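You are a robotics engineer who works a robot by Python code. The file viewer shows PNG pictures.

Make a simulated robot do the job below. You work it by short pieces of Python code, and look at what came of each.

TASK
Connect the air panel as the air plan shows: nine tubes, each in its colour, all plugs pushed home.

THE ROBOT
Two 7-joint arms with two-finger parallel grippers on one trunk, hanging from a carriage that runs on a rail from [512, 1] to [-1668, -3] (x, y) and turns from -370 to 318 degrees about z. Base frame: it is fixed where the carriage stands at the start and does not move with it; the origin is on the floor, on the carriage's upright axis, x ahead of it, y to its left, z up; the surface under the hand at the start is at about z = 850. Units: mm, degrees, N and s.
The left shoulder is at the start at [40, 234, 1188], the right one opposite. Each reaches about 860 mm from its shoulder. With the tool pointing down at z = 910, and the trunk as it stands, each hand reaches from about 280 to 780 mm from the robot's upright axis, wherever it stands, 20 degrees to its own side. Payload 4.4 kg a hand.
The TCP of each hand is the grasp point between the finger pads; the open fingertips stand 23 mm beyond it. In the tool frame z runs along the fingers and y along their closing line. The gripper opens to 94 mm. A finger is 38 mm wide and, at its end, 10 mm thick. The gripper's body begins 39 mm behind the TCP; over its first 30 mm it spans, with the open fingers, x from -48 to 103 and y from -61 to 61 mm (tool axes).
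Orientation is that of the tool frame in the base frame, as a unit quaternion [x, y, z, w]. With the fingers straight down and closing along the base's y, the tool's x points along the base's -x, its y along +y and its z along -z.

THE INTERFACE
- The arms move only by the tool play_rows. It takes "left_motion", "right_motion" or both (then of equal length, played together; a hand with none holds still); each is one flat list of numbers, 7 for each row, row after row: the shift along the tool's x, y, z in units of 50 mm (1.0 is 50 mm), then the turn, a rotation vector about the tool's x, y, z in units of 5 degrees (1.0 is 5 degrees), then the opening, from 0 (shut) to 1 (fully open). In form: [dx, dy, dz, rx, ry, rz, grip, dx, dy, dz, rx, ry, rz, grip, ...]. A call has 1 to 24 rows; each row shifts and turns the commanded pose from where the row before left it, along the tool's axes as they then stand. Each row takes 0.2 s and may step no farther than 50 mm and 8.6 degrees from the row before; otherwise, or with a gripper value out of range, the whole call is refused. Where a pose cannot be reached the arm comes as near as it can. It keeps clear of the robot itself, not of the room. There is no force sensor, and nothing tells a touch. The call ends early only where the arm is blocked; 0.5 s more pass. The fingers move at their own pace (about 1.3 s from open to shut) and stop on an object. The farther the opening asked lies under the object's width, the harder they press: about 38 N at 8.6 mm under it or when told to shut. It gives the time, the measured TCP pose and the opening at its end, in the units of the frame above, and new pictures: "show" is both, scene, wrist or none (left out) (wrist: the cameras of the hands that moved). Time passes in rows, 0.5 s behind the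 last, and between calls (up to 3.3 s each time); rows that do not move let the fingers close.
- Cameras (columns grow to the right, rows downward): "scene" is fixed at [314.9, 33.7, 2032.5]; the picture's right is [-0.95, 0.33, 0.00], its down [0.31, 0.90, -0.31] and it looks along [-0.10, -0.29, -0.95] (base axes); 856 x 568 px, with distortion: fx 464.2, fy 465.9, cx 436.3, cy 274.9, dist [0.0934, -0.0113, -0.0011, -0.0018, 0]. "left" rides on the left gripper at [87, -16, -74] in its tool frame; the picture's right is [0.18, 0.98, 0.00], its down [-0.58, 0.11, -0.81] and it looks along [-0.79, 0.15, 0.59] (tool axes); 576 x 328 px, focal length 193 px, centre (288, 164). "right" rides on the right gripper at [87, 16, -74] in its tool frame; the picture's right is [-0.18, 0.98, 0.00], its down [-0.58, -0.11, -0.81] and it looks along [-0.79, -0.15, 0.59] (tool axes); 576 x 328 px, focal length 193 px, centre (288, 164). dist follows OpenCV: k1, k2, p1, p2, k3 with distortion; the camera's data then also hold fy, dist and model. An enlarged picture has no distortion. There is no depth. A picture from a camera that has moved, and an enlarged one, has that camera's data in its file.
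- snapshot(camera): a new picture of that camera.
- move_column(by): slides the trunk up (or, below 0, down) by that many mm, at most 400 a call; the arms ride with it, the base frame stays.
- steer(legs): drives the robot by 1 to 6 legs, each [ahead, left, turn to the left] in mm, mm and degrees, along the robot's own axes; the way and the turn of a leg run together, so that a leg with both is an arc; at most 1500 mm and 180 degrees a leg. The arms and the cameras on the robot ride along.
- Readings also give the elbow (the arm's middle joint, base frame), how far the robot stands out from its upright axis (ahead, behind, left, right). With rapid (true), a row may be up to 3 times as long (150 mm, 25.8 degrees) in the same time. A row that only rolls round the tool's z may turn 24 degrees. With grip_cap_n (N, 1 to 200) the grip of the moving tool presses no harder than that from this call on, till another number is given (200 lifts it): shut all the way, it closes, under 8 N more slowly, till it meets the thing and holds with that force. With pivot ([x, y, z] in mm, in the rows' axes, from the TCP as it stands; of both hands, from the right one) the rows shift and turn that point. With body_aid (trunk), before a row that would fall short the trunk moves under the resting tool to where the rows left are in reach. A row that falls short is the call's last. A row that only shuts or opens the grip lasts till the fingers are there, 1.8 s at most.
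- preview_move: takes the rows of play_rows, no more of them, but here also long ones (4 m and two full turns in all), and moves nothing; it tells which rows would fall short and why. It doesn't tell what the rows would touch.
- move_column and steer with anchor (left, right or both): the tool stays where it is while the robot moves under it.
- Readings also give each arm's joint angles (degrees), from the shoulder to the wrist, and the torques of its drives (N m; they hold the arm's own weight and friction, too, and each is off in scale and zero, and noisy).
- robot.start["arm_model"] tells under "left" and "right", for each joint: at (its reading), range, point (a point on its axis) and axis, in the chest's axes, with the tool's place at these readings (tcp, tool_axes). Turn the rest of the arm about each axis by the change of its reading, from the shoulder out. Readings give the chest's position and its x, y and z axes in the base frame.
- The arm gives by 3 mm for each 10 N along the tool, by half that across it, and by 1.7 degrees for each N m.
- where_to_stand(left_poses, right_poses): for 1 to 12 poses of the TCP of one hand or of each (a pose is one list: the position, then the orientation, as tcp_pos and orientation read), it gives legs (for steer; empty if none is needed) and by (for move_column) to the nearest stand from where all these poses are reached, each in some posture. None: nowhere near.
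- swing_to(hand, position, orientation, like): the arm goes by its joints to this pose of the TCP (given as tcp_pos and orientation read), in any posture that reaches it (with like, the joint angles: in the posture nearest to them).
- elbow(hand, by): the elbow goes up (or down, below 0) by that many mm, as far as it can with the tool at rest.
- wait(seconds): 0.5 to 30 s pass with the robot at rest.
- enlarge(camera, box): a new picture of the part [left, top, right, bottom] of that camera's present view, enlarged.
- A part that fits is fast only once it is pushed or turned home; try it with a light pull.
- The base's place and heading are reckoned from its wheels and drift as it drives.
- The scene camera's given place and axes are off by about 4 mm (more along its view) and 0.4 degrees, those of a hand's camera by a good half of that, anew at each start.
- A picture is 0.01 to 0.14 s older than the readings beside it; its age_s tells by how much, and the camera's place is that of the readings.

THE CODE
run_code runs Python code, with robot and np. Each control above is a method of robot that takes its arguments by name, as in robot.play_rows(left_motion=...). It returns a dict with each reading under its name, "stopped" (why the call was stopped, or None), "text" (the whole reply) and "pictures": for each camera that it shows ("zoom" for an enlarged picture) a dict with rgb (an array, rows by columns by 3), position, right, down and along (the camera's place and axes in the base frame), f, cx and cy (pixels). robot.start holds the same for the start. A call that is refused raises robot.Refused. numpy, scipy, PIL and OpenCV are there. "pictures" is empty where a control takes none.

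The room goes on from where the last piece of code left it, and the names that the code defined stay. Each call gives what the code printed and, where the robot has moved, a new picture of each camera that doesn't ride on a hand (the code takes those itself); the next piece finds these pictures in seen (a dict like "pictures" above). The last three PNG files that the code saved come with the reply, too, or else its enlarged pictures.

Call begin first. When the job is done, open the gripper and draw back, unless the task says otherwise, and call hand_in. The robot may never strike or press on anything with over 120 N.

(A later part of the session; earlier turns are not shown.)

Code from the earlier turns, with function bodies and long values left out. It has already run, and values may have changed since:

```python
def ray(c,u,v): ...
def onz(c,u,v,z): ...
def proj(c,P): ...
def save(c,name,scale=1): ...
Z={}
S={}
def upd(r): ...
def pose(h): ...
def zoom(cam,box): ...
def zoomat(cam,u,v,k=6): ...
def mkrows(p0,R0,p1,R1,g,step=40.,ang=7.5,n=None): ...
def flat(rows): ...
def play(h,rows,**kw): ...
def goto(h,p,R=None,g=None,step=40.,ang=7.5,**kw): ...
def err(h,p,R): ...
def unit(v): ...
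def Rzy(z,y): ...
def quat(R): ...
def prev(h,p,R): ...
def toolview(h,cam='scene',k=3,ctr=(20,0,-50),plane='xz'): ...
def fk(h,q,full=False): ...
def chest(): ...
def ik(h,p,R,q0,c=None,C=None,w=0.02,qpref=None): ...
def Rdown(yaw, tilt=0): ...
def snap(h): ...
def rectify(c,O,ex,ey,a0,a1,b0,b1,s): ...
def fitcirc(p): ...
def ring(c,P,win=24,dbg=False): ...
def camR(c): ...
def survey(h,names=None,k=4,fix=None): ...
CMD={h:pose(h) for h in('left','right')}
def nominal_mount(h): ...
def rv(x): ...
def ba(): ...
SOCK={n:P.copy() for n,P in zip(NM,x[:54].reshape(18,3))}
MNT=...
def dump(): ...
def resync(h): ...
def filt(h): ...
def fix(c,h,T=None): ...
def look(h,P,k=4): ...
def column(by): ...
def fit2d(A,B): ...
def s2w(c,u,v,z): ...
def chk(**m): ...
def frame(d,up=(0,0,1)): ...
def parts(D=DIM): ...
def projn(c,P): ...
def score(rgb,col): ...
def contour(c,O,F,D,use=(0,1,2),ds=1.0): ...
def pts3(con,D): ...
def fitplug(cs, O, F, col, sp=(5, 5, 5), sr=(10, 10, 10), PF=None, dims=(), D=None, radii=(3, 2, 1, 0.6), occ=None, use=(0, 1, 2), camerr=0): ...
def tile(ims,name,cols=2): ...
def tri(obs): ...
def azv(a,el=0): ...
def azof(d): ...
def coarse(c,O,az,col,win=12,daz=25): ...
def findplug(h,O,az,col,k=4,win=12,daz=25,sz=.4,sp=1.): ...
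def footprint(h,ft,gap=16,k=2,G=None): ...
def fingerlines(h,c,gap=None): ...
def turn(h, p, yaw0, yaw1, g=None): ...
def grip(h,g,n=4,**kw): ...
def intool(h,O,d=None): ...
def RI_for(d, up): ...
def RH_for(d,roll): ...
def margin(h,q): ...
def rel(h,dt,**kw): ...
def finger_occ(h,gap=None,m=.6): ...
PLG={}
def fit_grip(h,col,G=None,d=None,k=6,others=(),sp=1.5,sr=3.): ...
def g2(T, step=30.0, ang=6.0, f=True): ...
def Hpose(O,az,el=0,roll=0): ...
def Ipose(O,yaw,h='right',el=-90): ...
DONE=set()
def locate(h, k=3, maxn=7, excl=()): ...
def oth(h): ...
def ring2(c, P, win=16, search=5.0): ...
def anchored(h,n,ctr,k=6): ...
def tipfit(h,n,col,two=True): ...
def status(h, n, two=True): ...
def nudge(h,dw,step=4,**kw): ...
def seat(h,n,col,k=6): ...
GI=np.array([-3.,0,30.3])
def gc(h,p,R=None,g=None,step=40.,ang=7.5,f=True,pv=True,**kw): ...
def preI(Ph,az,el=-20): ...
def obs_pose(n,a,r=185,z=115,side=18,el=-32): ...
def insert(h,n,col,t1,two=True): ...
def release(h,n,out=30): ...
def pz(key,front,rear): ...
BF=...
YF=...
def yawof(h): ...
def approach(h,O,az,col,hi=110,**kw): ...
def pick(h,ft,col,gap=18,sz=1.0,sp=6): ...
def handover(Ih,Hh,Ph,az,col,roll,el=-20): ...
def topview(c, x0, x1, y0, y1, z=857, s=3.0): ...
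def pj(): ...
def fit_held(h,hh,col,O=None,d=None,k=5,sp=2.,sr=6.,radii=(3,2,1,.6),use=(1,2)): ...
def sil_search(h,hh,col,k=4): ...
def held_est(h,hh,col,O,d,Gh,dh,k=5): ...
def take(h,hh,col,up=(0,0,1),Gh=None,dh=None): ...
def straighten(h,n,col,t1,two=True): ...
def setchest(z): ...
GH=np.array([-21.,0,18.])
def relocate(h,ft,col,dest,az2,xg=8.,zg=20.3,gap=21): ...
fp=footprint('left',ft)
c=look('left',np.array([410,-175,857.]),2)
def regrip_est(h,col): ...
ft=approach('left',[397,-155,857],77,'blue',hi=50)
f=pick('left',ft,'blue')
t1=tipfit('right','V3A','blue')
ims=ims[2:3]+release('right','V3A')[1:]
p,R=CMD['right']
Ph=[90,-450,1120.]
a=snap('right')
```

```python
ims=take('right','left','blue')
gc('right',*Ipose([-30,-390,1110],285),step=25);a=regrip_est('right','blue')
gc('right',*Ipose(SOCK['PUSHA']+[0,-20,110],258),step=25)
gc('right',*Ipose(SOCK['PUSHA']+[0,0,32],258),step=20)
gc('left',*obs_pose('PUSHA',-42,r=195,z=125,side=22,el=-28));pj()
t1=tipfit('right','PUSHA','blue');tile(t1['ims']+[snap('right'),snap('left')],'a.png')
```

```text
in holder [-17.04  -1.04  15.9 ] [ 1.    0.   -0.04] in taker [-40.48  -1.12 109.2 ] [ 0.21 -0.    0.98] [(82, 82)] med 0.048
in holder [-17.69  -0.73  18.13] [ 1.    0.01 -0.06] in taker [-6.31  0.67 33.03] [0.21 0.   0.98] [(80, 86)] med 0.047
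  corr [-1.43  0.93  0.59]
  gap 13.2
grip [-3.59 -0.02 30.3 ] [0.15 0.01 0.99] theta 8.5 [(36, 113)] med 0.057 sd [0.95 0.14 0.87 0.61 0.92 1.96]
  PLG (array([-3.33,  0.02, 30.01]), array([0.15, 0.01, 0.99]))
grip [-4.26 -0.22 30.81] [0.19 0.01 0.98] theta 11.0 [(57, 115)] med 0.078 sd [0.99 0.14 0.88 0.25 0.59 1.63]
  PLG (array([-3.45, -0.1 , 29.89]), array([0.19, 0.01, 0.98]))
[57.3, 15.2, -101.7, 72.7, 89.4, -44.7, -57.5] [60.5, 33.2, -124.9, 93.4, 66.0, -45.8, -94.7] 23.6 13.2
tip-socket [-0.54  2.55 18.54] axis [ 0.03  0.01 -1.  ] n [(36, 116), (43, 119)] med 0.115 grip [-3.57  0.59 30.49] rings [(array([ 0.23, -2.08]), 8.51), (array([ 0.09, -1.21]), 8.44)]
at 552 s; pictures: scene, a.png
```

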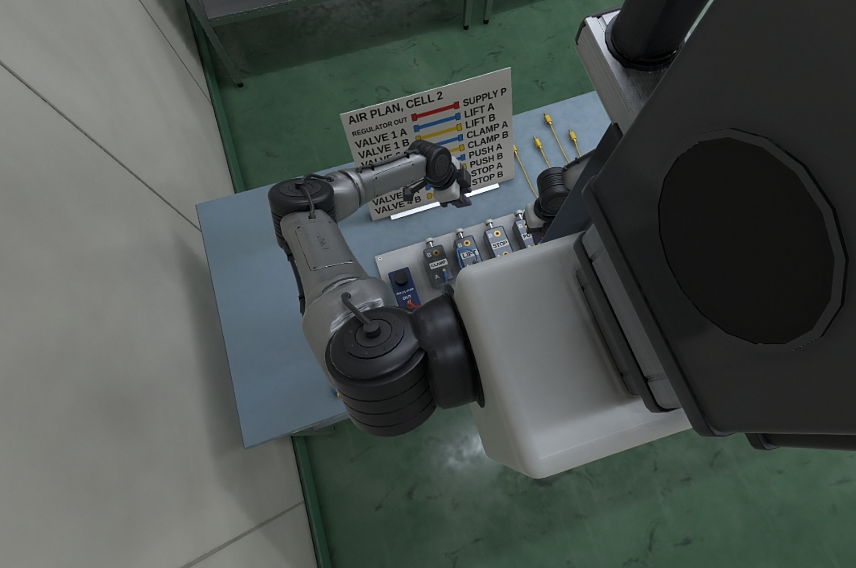

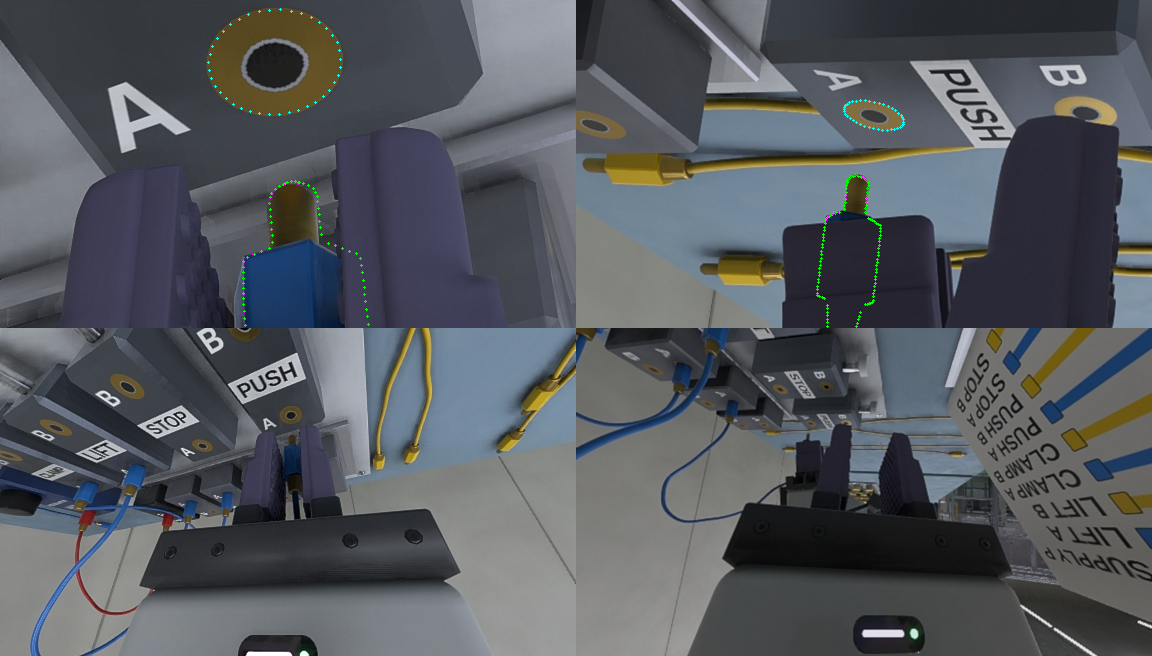

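```python
ims=insert('right','PUSHA','blue',t1)
ims=ims[2:3]+release('right','PUSHA')[:1]
p,R=CMD['right'];gc('right',p+[-30,-40,120],R,g=1)
gc('right',[-190,-300,1110],Rdown(195,12))
gc('left',*Hpose([40,-440,1150],-70,0),g=1);pj()
a=look('right',np.array([20,-250,960.]),2);b=look('left',np.array([20,-250,960.]),2);tile(ims+[a,b],'a.png')
```

```text
tip-socket [ 1.64 -0.64  7.68] axis [ 0.02  0.03 -1.  ] n [(28, 114), (35, 115)] med 0.110 grip [-4.48 -0.03 30.99] rings [(array([-0.74, -0.38]), 8.55), (array([-0.87, -1.22]), 8.45)]
  entry give [ 0.71 -0.81  1.59]
  pushed: height of front above ring by reading -2.0 [ 2.01 -0.41  7.99] [9.29, 3.57, 1.78, -4.3, -1.19, 0.65, 0.05]
[80.4, 6.2, -111.5, 88.3, 80.4, -67.6, -73.5] [71.0, 65.6, -120.1, 123.2, 61.6, -47.8, -40.3] 93.8 94.3
at 566 s; pictures: scene, a.png
```

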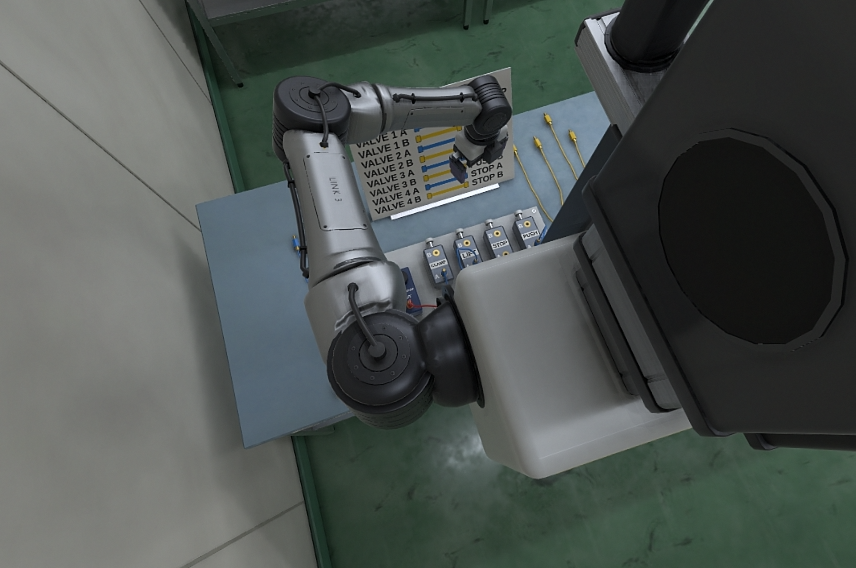

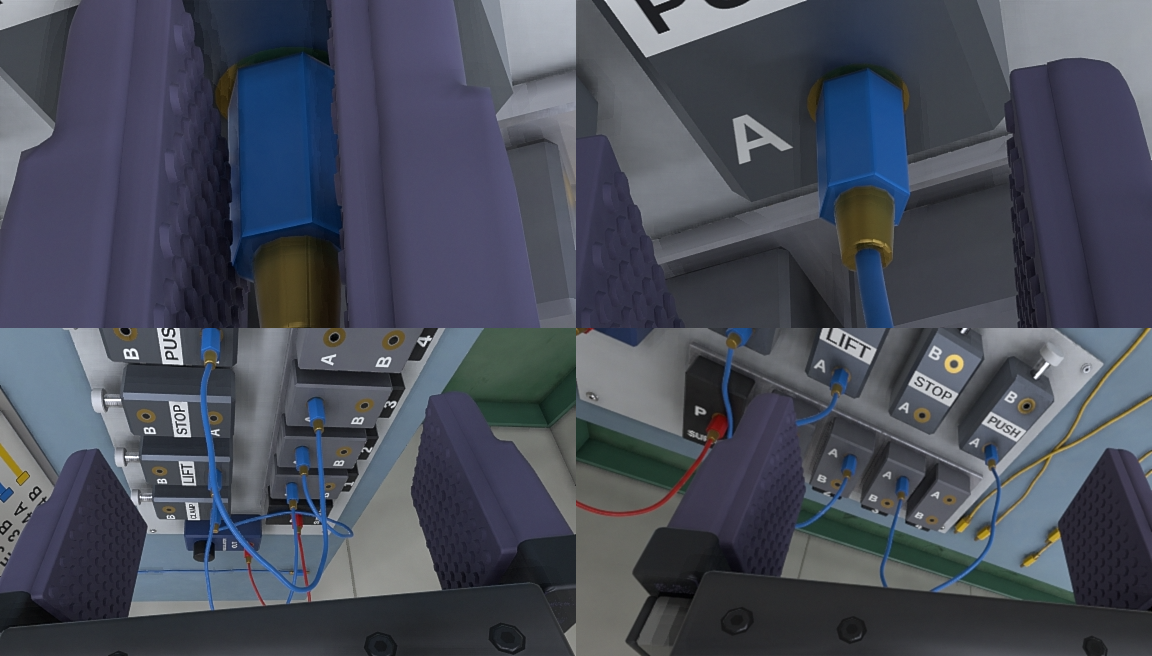

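```python
gc('left',[440,-470,1130],Rdown(-50))
gc('right',[-170,-420,1170],Rdown(270,-10),g=.6)
gc('left',[500,-500,1030],Rdown(-60))
setchest(1385)
ft=approach('left',*BF['b4'],'blue')
f=pick('left',ft,'blue')
gc('left',CMD['left'][0]+[-10,0,90],step=25)
gc('right',[150,-430,1170],Rdown(300,-40),g=.6)
ims=handover('right','left',[440,-485,1020.],-35,'blue',-10)
gc('left',[520,-300,990],Rdown(30),g=1)
gc('left',[490,-195,935],Rdown(65))
c=look('left',np.array([480,-185,857.]),2)
save(topview(c,370,580,-270,-100),'a.png');pj()
```

```text
plug [ 504.58 -550.66  856.95] az -89.3 el 0.4 v 0.75 [(108, 108)] med 0.034
[72.2, 42.1, -114.9, 60.0, 97.3, -51.8, -159.7] [564.9, -326.0, 1281.4]
plug [ 504.22 -550.48  856.77] az -89.4 el -0.1 v 0.74 [(107, 107)] med 0.038
  gap 4.6
handover [81.3, 60.8, -112.4, 90.3, 110.3, -53.0, -104.7] [77.7, -10.3, -110.2, 87.0, 13.2, -42.9, -95.2] 4.6
in holder [-18.63   0.76  18.55] [ 1.    0.01 -0.02] in taker [-42.89   1.02 107.81] [0.2  0.01 0.98] [(82, 82)] med 0.052
in holder [-19.18   0.45  19.48] [1.   0.01 0.01] in taker [-5.18 -0.22 32.99] [0.15 0.01 0.99] [(86, 86)] med 0.049
  corr [-0.41  0.05  0.65]
  gap 13.5
grip [-3.73  0.03 31.91] [ 0.21 -0.    0.98] theta 12.1 [(41, 116)] med 0.074 sd [0.84 0.16 0.72 0.44 0.63 1.86]
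  PLG (array([-2.63,  0.2 , 30.64]), array([ 0.21, -0.  ,  0.98]))
[57.4, 80.9, -123.0, 128.3, 33.7, -48.6, 47.8] [67.9, -17.7, -112.8, 65.5, 6.4, -31.6, -94.9] 93.7 13.5
at 611 s; pictures: scene, a.png
```

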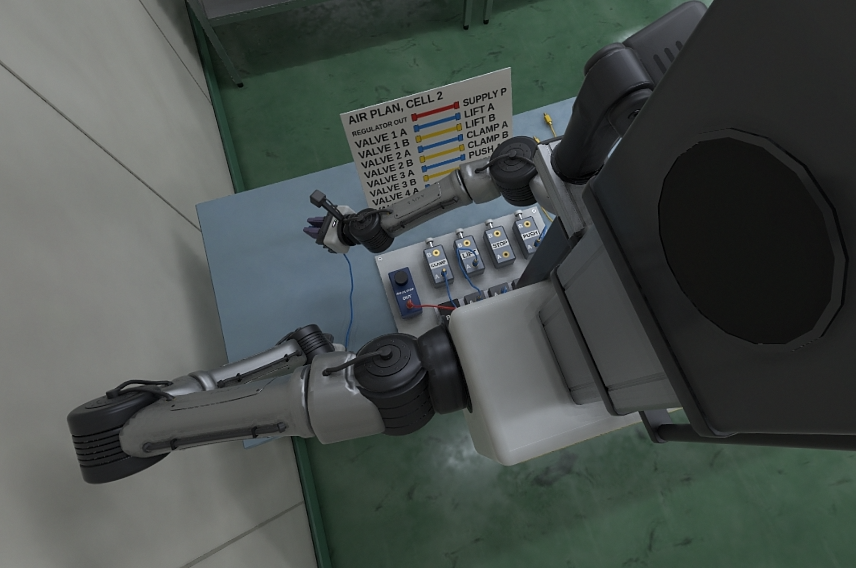

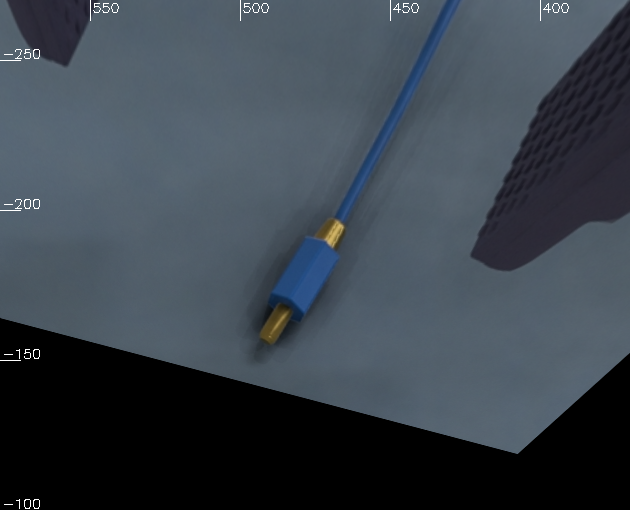

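```python
ft=approach('left',[484,-168,857],60,'blue',hi=50)
f=pick('left',ft,'blue')
column(190)
g2({'right':Ipose([250,-430,1210],275),'left':Hpose([470,-250,1160],35)});pj()
g2({'right':Ipose([70,-400,1220],215),'left':Hpose([380,-380,1200],0)});pj()
g2({'right':Ipose([-120,-300,1200],175),'left':Hpose([190,-400,1220],-20)});pj()
g2({'right':Ipose([-125,-215,1120],142),'left':Hpose([100,-370,1230],-30)});pj()
g2({'right':Ipose(SOCK['V4A']+[-12,8,110],140),'left':Hpose([50,-350,1210],-25,0)});pj()
g2({'right':Ipose(SOCK['V4A']+[0,0,32],140),'left':Hpose([30,-335,1180],-20,0)});pj()
tile([snap('right'),snap('left')],'b.png')
t1=tipfit('right','V4A','blue');tile(t1['ims'],'a.png')
```

```text
plug [ 484.25 -167.03  856.55] az 58.5 el 0.7 v 0.78 [(109, 109)] med 0.053
[55.3, 82.9, -128.5, 130.0, 23.7, -46.4, 48.7] [707.2, -96.9, 1327.0]
plug [ 484.18 -168.77  855.17] az 58.2 el -0.7 v 0.75 [(107, 107)] med 0.045
  gap 5.2
[63.9, 85.0, -115.6, 133.2, 47.8, -56.9, 7.7] [78.6, -8.7, -105.3, 70.7, 95.7, -77.0, -107.1] 5.2 13.5
[77.6, 63.6, -111.0, 122.6, 66.6, -66.7, -24.2] [82.6, 25.7, -109.0, 110.4, 83.7, -62.4, -40.7] 5.2 13.5
[78.3, 33.8, -106.7, 116.5, 70.2, -74.4, -21.9] [75.5, 63.2, -114.4, 136.5, 58.2, -58.3, -5.8] 5.2 13.5
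[78.3, 20.1, -105.6, 114.3, 71.5, -77.2, -21.1] [50.7, 63.8, -114.2, 138.9, 21.7, -60.7, 41.2] 5.2 13.5
[74.6, 12.5, -105.4, 110.2, 69.2, -78.1, -12.3] [40.9, 52.4, -113.5, 119.1, 14.3, -52.4, 47.4] 5.2 13.5
[71.3, 8.9, -107.4, 107.3, 66.0, -77.4, -5.1] [36.3, 44.1, -113.1, 103.5, 12.5, -45.0, 49.1] 5.2 13.5
tip-socket [ 2.91  1.81 17.96] axis [ 0.01 -0.01 -1.  ] n [(27, 114), (46, 92)] med 0.127 grip [-3.12  0.02 31.82] rings [(array([-2.09, -2.7 ]), 8.5), (array([-2.88, -2.09]), 8.5)]
at 635 s; pictures: scene, b.png, a.png
```

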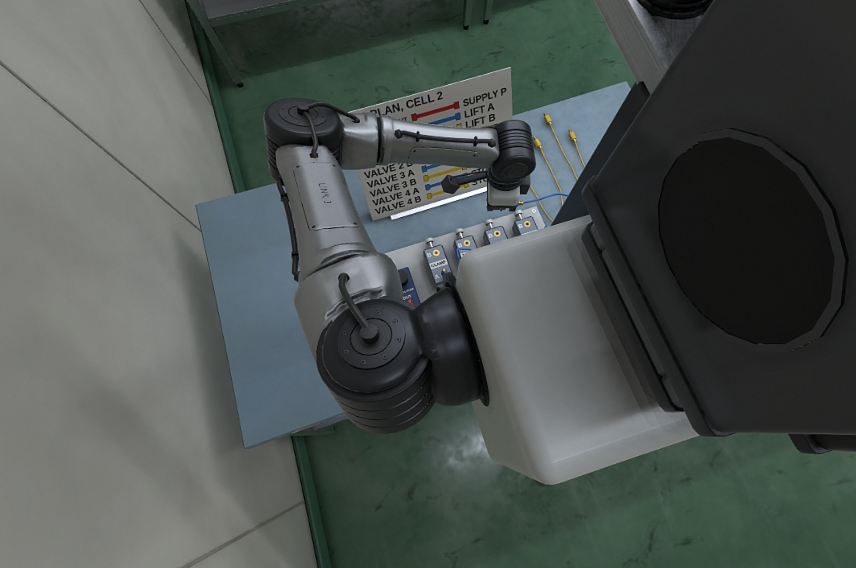

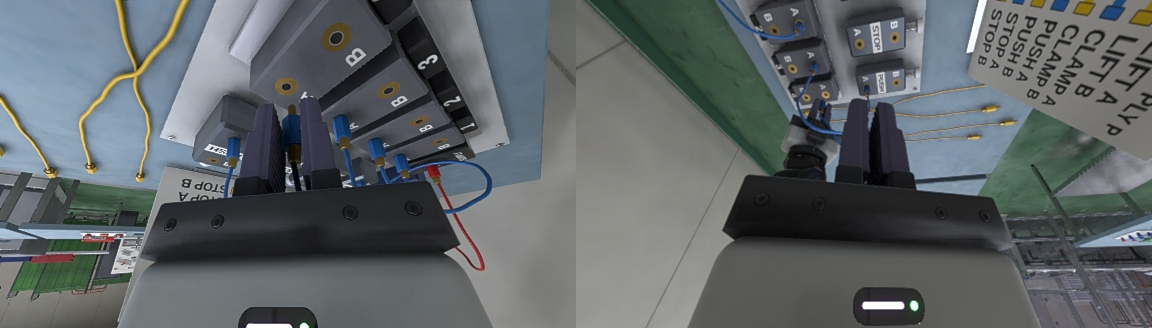

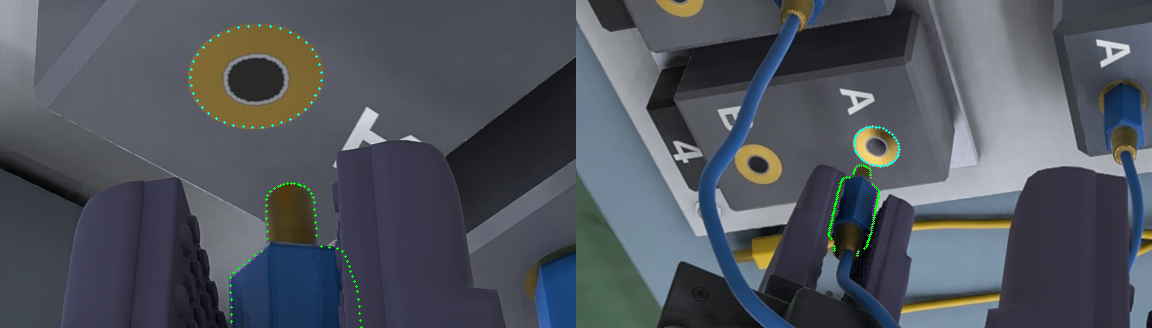

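```python
ims=insert('right','V4A','blue',t1)
ims=ims[2:3]+release('right','V4A')[1:]
p,R=CMD['right'];gc('right',p+[-70,0,60],R)
gc('right',[-240,-250,1120],Rdown(190,25),g=.6)
gc('left',*Hpose([-30,-290,1250],-40,0,0),step=20)
a=snap('right')
Ph=[5,-375,1185.]
gc('left',*Hpose(Ph,-45,-5,-10),step=20)
b=snap('right');pj()
tile(ims+[a,b],'a.png')
```

```text
tip-socket [-1.59 -0.06  8.82] axis [ 0.   -0.01 -1.  ] n [(27, 116), (32, 90)] med 0.087 grip [-2.51  0.3  30.85] rings [(array([-0.98, -1.99]), 8.45), (array([-2.07, -2.31]), 8.51)]
  entry give [-0.03  1.16  0.21]
  pushed: height of front above ring by reading 0.7 [ 0.17  1.96 10.71] [4.93, 6.53, 1.81, -2.51, 0.13, -0.67, 0.08]
[73.0, 9.7, -107.0, 102.5, 63.1, -65.3, -33.9] [74.0, 73.5, -133.7, 117.5, 81.2, -27.4, -63.7] 5.2 56.7
at 650 s; pictures: scene, a.png
```

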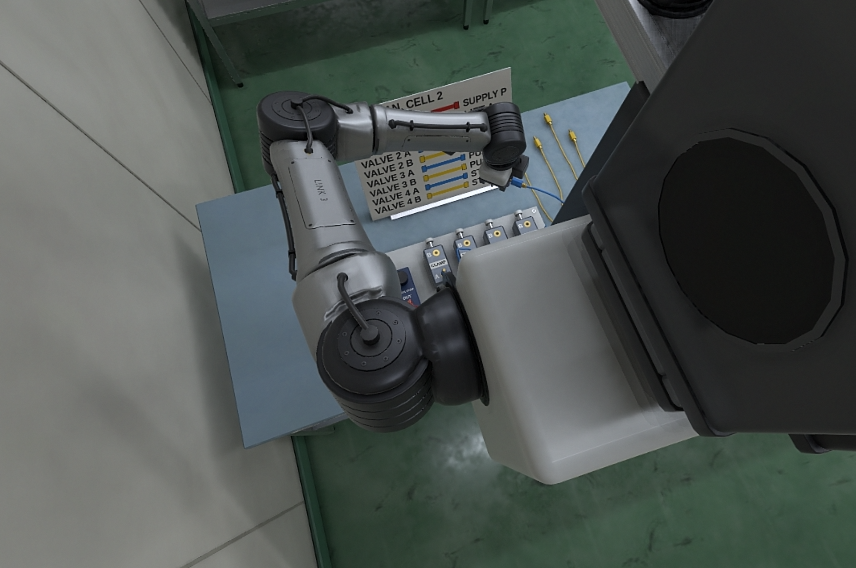

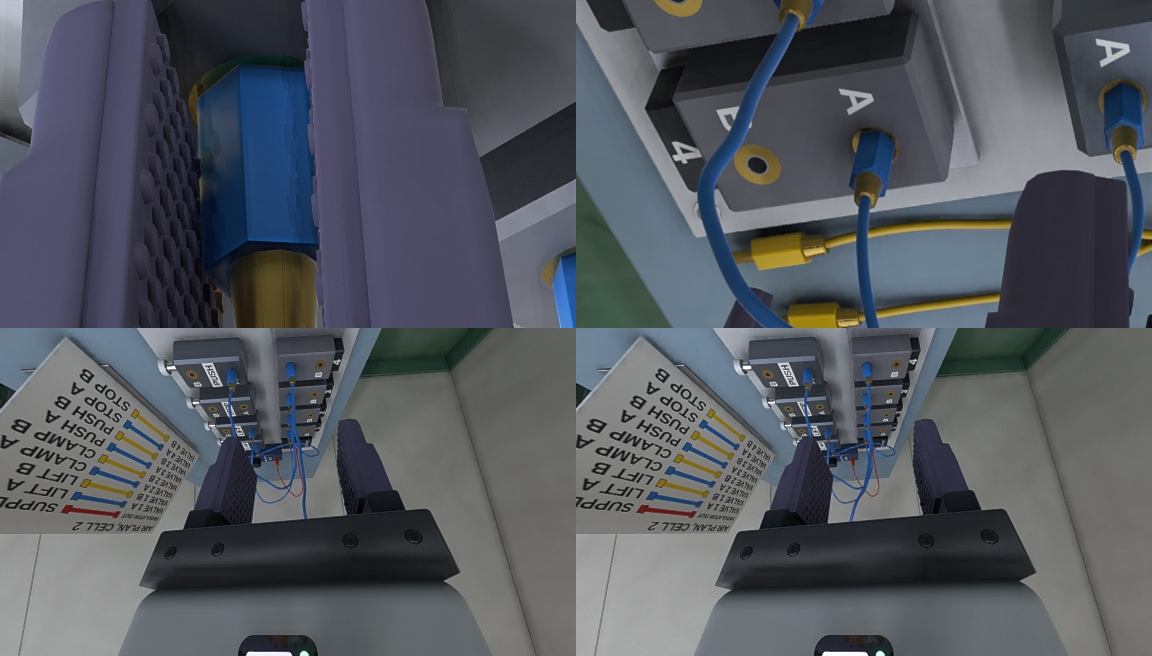

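```python
gc('right',[-220,-320,1230],Rdown(255,-15))
gc('right',*preI(Ph,-45,-5),g=.6);pj()
ims=take('right','left','blue')
gc('left',[190,-470,1190],Rdown(-25,10))
gc('right',*Ipose([10,-350,1140],310),step=20);a=regrip_est('right','blue')
gc('right',*Ipose(SOCK['STOPA']+[10,-20,110],290),step=20)
gc('right',*Ipose(SOCK['STOPA']+[0,0,32],285),step=20)
gc('left',*obs_pose('STOPA',-35,r=205,z=125,side=22,el=-28));pj()
t1=tipfit('right','STOPA','blue');tile(t1['ims']+[snap('right'),snap('left')],'a.png')
```

```text
[73.0, 9.6, -107.1, 102.3, 63.1, -65.3, -33.9] [55.4, 63.5, -119.1, 135.6, -62.8, -43.1, -70.1] 5.2 56.7
in holder [-18.25  -0.99  15.65] [ 1.    0.02 -0.05] in taker [-40.29  -1.58 107.84] [0.23 0.01 0.97] [(82, 82)] med 0.071
in holder [-18.43  -1.26  16.66] [ 1.    0.02 -0.06] in taker [-4.99 -0.29 32.56] [0.21 0.01 0.98] [(78, 85)] med 0.079
  corr [-0.68 -0.09  0.76]
  gap 13.5
grip [-3.94 -0.   31.2 ] [ 0.19 -0.    0.98] theta 10.8 [(36, 114)] med 0.038 sd [0.83 0.15 0.74 0.47 0.71 1.96]
  PLG (array([-3.09,  0.13, 30.24]), array([ 0.19, -0.  ,  0.98]))
grip [-4.11 -0.08 31.57] [0.18 0.   0.98] theta 10.6 [(37, 114)] med 0.079 sd [0.92 0.17 0.82 0.51 0.64 1.99]
  PLG (array([-3.01,  0.08, 30.3 ]), array([0.18, 0.  , 0.98]))
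[52.3, 28.5, -100.6, 77.9, 88.0, -39.3, -60.2] [54.8, 17.9, -122.9, 81.1, 65.8, -52.0, -115.7] 23.5 13.5
tip-socket [-0.47  1.84 19.01] axis [ 0.02  0.   -1.  ] n [(37, 114), (29, 117)] med 0.090 grip [-3.27  0.11 30.53] rings [(array([ 0.54, -1.73]), 8.46), (array([-0.08, -2.92]), 8.36)]
at 674 s; pictures: scene, a.png
```

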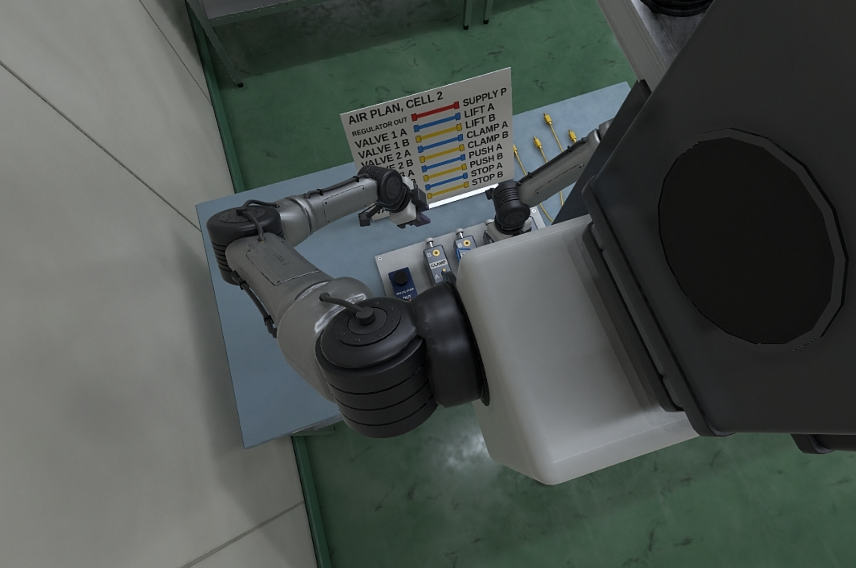

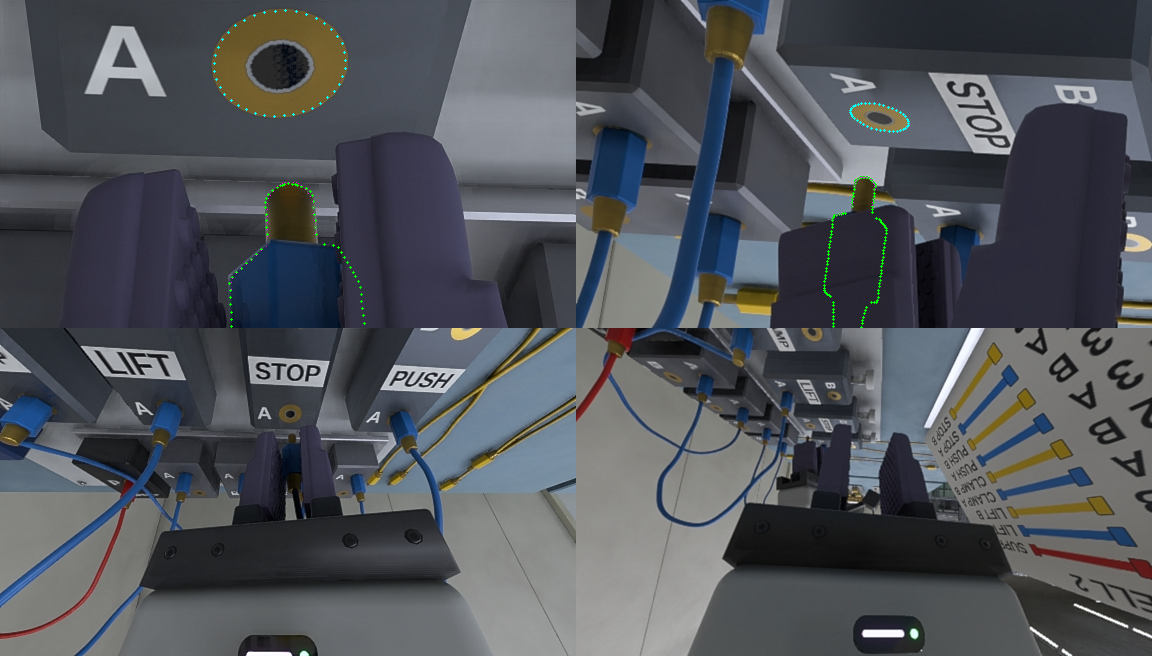

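```python
ims=insert('right','STOPA','blue',t1)
ims=ims[2:3]+release('right','STOPA')[:1]
p,R=CMD['right'];gc('right',p+[0,-40,150],R,g=1)
gc('right',[-150,-420,1180],Rdown(240,0))
gc('right',[-190,-270,1150],Rdown(180,0))
gc('left',[260,-400,1180],Rdown(0,0),g=1)
gc('left',[150,-230,1210],Rdown(50,-12));pj()
VA=look('right',np.array([0,-260,980.]),2);VB=look('left',np.array([40,-260,980.]),1.6);tile(ims,'b.png');save(np.hstack([VA['rgb'],VB['rgb']]),'a.png',1.3)
```

```text
tip-socket [ 0.52 -0.15  8.15] axis [-0.01  0.02 -1.  ] n [(22, 114), (29, 117)] med 0.034 grip [-2.97 -0.06 30.32] rings [(array([-0.08, -1.65]), 8.44), (array([-1.66, -2.06]), 8.41)]
  entry give [-0.42 -0.62  1.9 ]
  pushed: height of front above ring by reading 1.1 [ 0.68  0.08 11.1 ] [10.92, 0.22, 2.6, -2.55, -1.21, 1.43, 0.1]
[58.2, 21.1, -101.1, 128.9, 64.4, -96.2, 71.7] [60.1, 65.6, -111.0, 130.3, 45.5, -64.7, -13.2] 94.1 93.7
at 691 s; pictures: scene, b.png, a.png
```

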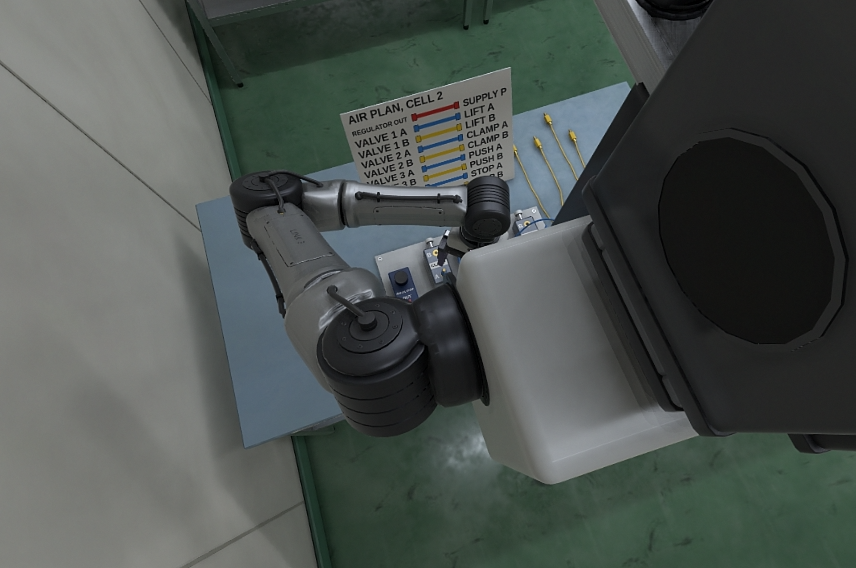

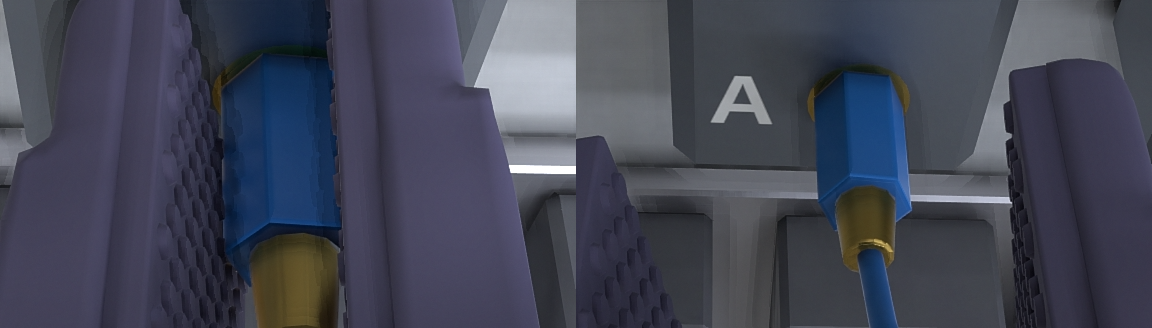

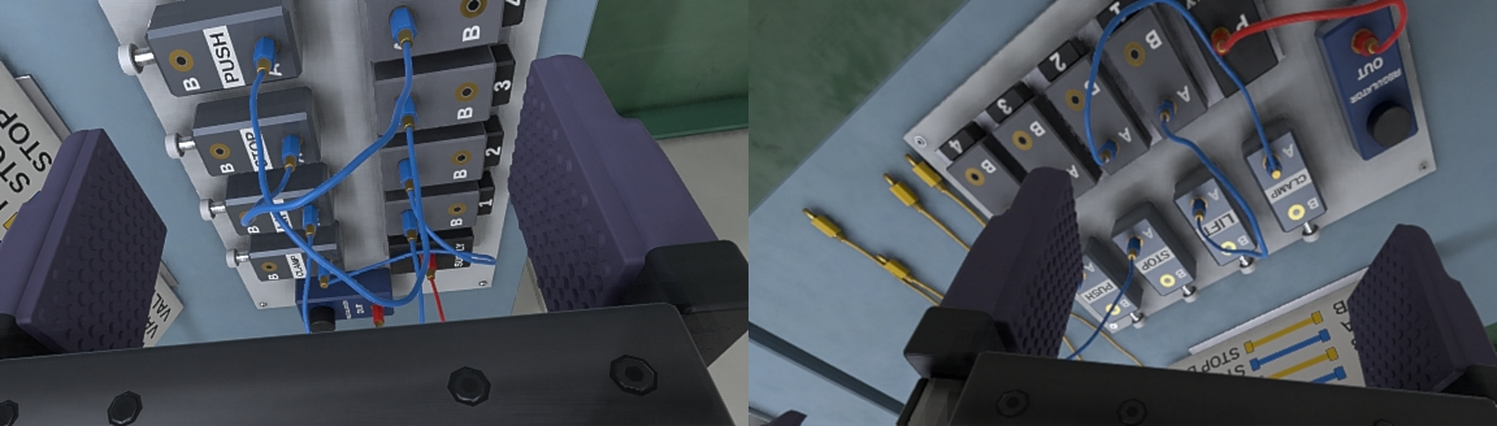

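```python
gc('left',[400,-300,1220],Rdown(30))
r=upd(robot.steer(legs=[[0,-650,0]]));print(S['robot x, y, heading'],S['left_tcp_pos'],S['right_tcp_pos'])
Z['p2']=zoom('scene',[375,185,605,365]);save(Z['p2'],'a.png',1.3)
```

```text
[-532.5, -0.9, -91.1] [-239.8, -299.9, 1220.3] [-830.2, -271.3, 1150.7]
at 696 s; pictures: scene, a.png
```

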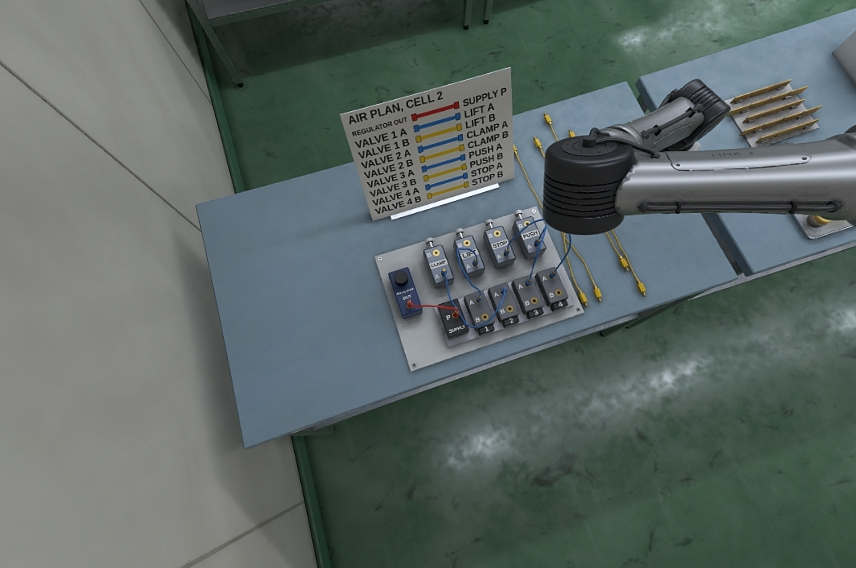

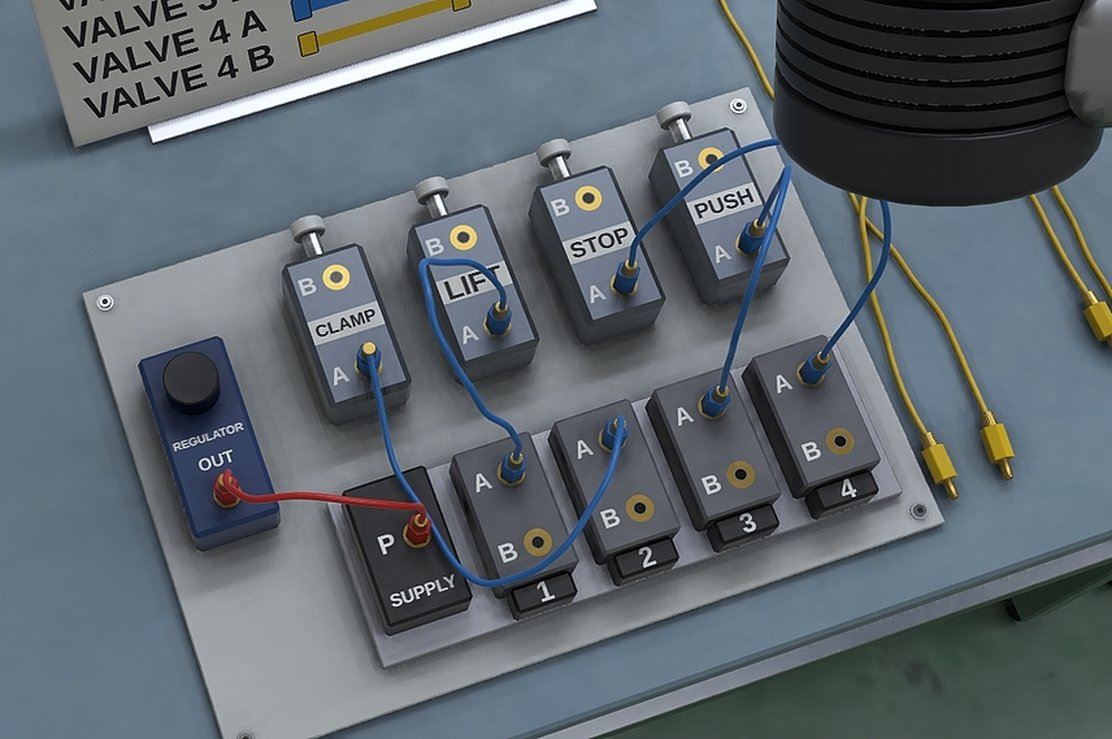

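```python
r=upd(robot.steer(legs=[[0,505,0]]));print(S['robot x, y, heading'],S['chest position'])
resync('left');resync('right')
def rings_seen(h,k=5):
    out={};c=fix(dict(f=193.2,cx=288.,cy=164.),h);occ=finger_occ(h,m=0)
    for n,P in SOCK.items():
        if n in DONE or (P-c['position'])@c['along']<30: continue
        u,v=proj(c,P)
        if not(10<u<566 and 8<v<200) or occ(c,P[None]).any(): continue
        z=look(h,P,k);g=ring2(z,P,win=30,search=18)
        if g is not None and g[2]<.2 and g[3]>70: out[n]=g[0]
    return out
OBS=[]
for h,P,R in(('left',[230,-300,1180],Rdown(0,0)),('left',[120,-240,1180],Rdown(20,-10)),('left',[130,-400,1170],Rdown(-30,-5)),('left',[330,-330,1180],Rdown(0,0)),
             ('right',[-170,-290,1170],Rdown(180,0)),('right',[-60,-240,1180],Rdown(165,-10)),('right',[-80,-400,1170],Rdown(210,-5))):
    gc(h,P,R);o=rings_seen(h);OBS.append(o);print(h,{n:tuple((p-SOCK[n])[:2].round(1).tolist()) for n,p in o.items()})
```

```text
[-31.9, -2.4, -90.6] [-35.0, -0.6, 1574.4]
left {'V1B': (-0.6, 0.5), 'V2B': (-0.6, 0.3), 'V3B': (-1.3, 0.2), 'V4B': (-0.5, -0.2), 'CLAMPB': (0.1, 0.8), 'LIFTB': (0.1, 0.6), 'STOPB': (-0.0, 0.3), 'PUSHB': (-0.1, -0.1)}
left {'V1B': (0.6, 1.2), 'V2B': (0.8, 1.0), 'V3B': (1.0, 0.7), 'CLAMPB': (1.2, 2.1), 'LIFTB': (1.6, 1.9), 'STOPB': (1.9, 1.6), 'PUSHB': (2.4, 1.2)}
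left {'V1B': (0.9, 0.6), 'V3B': (1.3, 0.2), 'V4B': (1.6, -0.0), 'LIFTB': (1.6, 0.8), 'STOPB': (1.9, 0.6), 'PUSHB': (2.3, 0.5)}
left {'V4B': (1.3, -1.7), 'CLAMPB': (1.3, 0.6), 'LIFTB': (1.9, 0.3), 'STOPB': (2.7, -0.1), 'PUSHB': (3.5, -0.5)}
right {'V1B': (-2.6, -1.8), 'V2B': (-2.4, -1.7), 'V3B': (-2.2, -1.7), 'V4B': (-1.9, -1.6), 'CLAMPB': (-3.2, -1.4), 'LIFTB': (-3.0, -1.2), 'STOPB': (-2.8, -1.1), 'PUSHB': (-2.5, -1.0)}
right {'V1B': (-2.0, -0.7), 'V2B': (-1.9, -0.7), 'V3B': (-1.7, -0.8), 'CLAMPB': (-1.9, -0.4), 'LIFTB': (-1.9, -0.3), 'STOPB': (-1.8, -0.3), 'PUSHB': (-1.6, -0.3)}
right {'V1B': (-0.6, 1.0), 'V4B': (-0.3, 0.4), 'CLAMPB': (-0.0, 1.1), 'LIFTB': (0.0, 0.9), 'STOPB': (0.1, 0.6), 'PUSHB': (0.1, 0.4)}
at 710 s; pictures: scene, 1384_zoom.png, 1385_zoom.png, 1386_zoom.png
```

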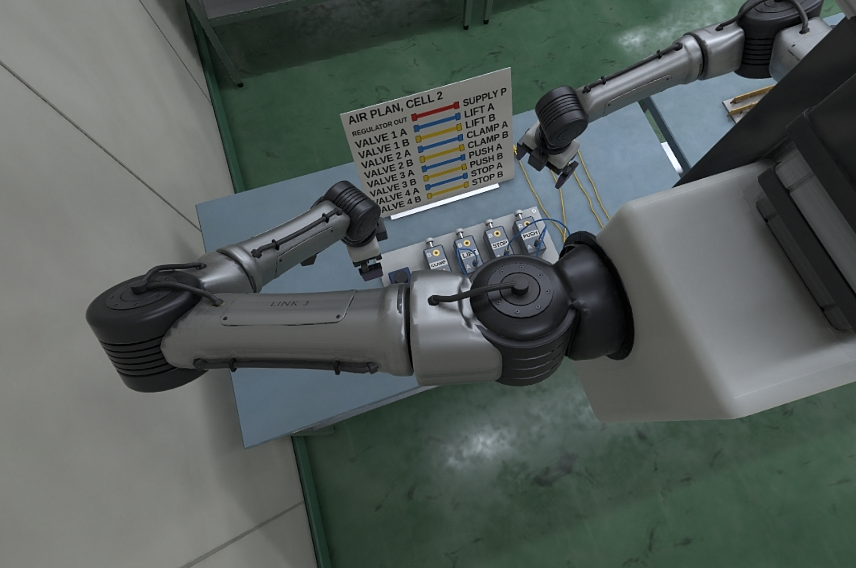

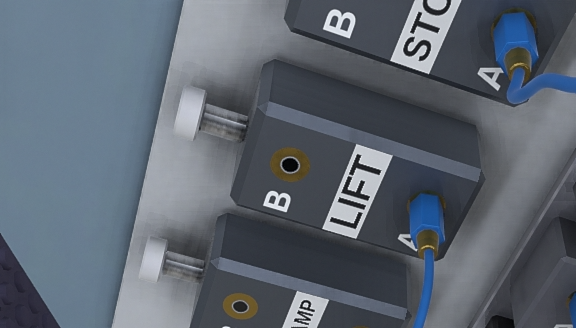

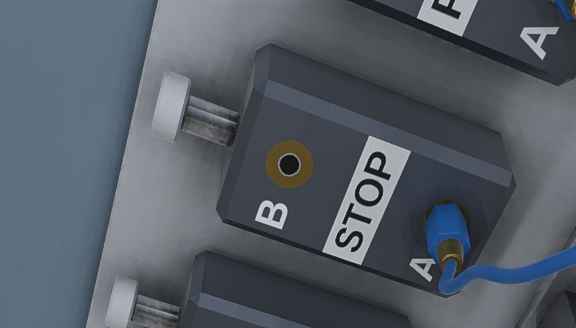

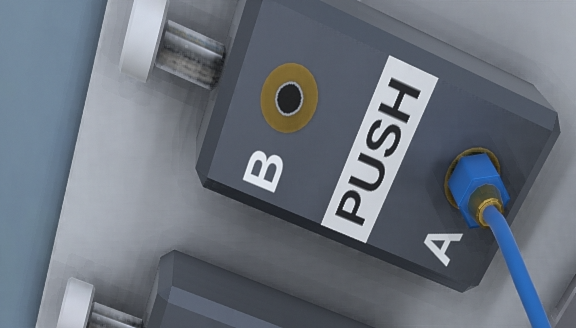

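```python
c0=np.array([-33.,-1,1330]);C0=chest()[1]
for k in YF:
    O,az=YF[k];R=Rdown(az)
    for cz in(1280,1330):
        q,e,eb=ik('right',O-R@GH,R,[70,30,-108,55,91,-57,-148],c=c0+[0,0,cz-1330],C=C0);print(k,cz,q.round(0),round(float(e),1))
for Ph in([-390,-540,1030.],[-370,-520,1030.]):
    RI=RI_for(azv(215,-20),[0,0,1]);q,e,eb=ik('left',Ph-RI@GI,RI,[68,-15,-112,65,6,-31,-95],c=c0,C=C0);print(q.round(0),round(float(e),1),eb)
gc('left',[150,-420,1180],Rdown(-60,0),g=.6)
gc('left',[60,-420,1170],Rdown(-100,-25))
gc('right',[-330,-480,1050],Rdown(235))
setchest(1325)
ft=approach('right',*YF['y4'],'yellow');tile([ft['ims'][0],footprint('right',ft)],'a.png');pj()
```

```text
y1 1280 [  74.   10. -106.   43.   93.  -66. -140.] 0.0
y1 1330 [  68.    4. -106.   29.   94.  -63. -148.] 0.0
y2 1280 [  75.   18. -106.   48.   93.  -65. -150.] 0.0
y2 1330 [  69.   13. -106.   37.   94.  -62. -157.] 0.0
y3 1280 [  71.   10.  -96.   21.   90.  -66. -170.] 18.5
y3 1330 [  67.    9.  -97.   18.   90.  -59. -170.] 31.8
y4 1280 [  75.   29. -106.   53.   94.  -63. -153.] 0.0
y4 1330 [  69.   24. -105.   43.   95.  -60. -159.] 0.0
[  79.  -21. -114.   59.   24.  -25. -100.] 0.0 [  39.04 -373.88 1253.23]
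[  79.  -16. -112.   69.   19.  -31.  -98.] 0.0 [  66.58 -385.05 1249.12]
plug [-333.6  -624.61  857.67] az -92.4 el -0.4 v 0.76 [(111, 111)] med 0.034
[72.7, 28.4, -102.8, 51.2, 91.1, -64.1, -154.1] [-423.7, -360.3, 1221.5]
[102.9, 35.5, -107.0, 134.0, 65.3, -76.0, -86.2] [72.7, 28.4, -102.8, 51.2, 91.1, -64.1, -154.1] 55.9 70.7
at 727 s; pictures: scene, a.png
```

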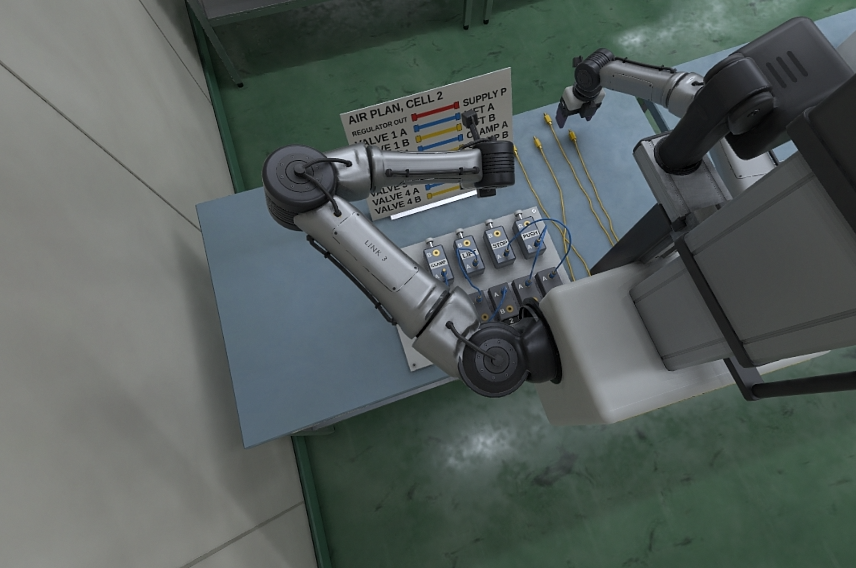

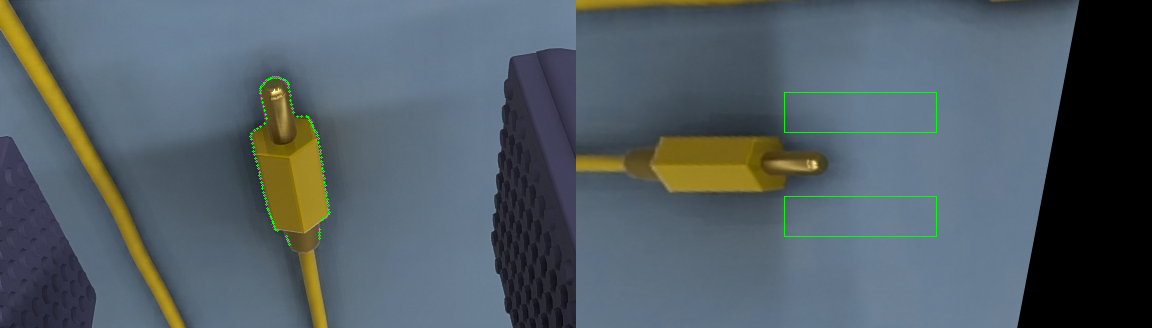

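```python
def held_est(h,hh,col,O,d,Gh,dh,k=5):
    ft=fit_held(h,hh,col,O,d,k=k)
    c=ft['c'];v=ft['O']-c['position'];L=np.linalg.norm(v);u=v/L
    p,R=CMD[hh];Lk=(p+R@Gh-c['position'])@u
    Ls=L*((.975 if L<160 else .99) if col!='yellow' else 1.0);w=.4 if col!='yellow' else .25;L2=w*Ls+(1-w)*Lk
    print('  depth size %.1f kin %.1f'%(Ls,Lk))
    ft['Oc']=c['position']+u*L2;ft['d']=unit(ft['F'][:,2]+R@dh)
    return ft
f=pick('right',ft,'yellow',sz=.4)
gc('right',CMD['right'][0]+[-10,25,90],step=25)
gc('left',[-150,-440,1170],Rdown(-130,-45),g=.6)
ims=handover('left','right',[-380,-530,1030.],215,'yellow',10)
gc('right',[-420,-320,980],Rdown(150),g=1)
gc('right',[-335,-190,925],Rdown(105))
c=look('right',np.array([-320,-170,857.]),2)
tile(ims[1:],'b.png');save(topview(c,-420,-210,-270,-100),'a.png');pj()
```

```text
plug [-333.29 -625.16  858.1 ] az -92.6 el 0.0 v 0.75 [(105, 105)] med 0.043
  gap 4.6
handover [80.6, 57.7, -98.2, 83.1, 109.6, -68.0, -105.5] [85.7, -9.1, -105.8, 84.2, 26.2, -39.1, -103.0] 4.6
in holder [-19.12  -1.36  17.99] [ 1.   -0.02 -0.04] in taker [-42.51  -1.53 107.47] [ 0.22 -0.02  0.98] [(82, 82)] med 0.033
  depth size 224.3 kin 223.3
in holder [-18.86  -0.25  18.32] [ 1.   -0.02 -0.06] in taker [-3.51  1.07 32.81] [ 0.21 -0.01  0.98] [(85, 85)] med 0.051
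  depth size 142.0 kin 140.4
  corr [0.27 0.91 1.6 ]
  gap 13.5
grip [-3.61 -0.06 29.73] [ 0.15 -0.01  0.99] theta 8.5 [(29, 112)] med 0.026 sd [0.98 0.19 0.88 0.51 0.53 1.45]
  PLG (array([-3.63, -0.06, 29.76]), array([ 0.15, -0.01,  0.99]))
[75.2, -17.0, -108.7, 64.0, 18.4, -29.4, -102.9] [48.3, 73.7, -108.0, 141.2, 33.6, -67.6, 66.2] 13.5 94.0
at 754 s; pictures: scene, b.png, a.png
```

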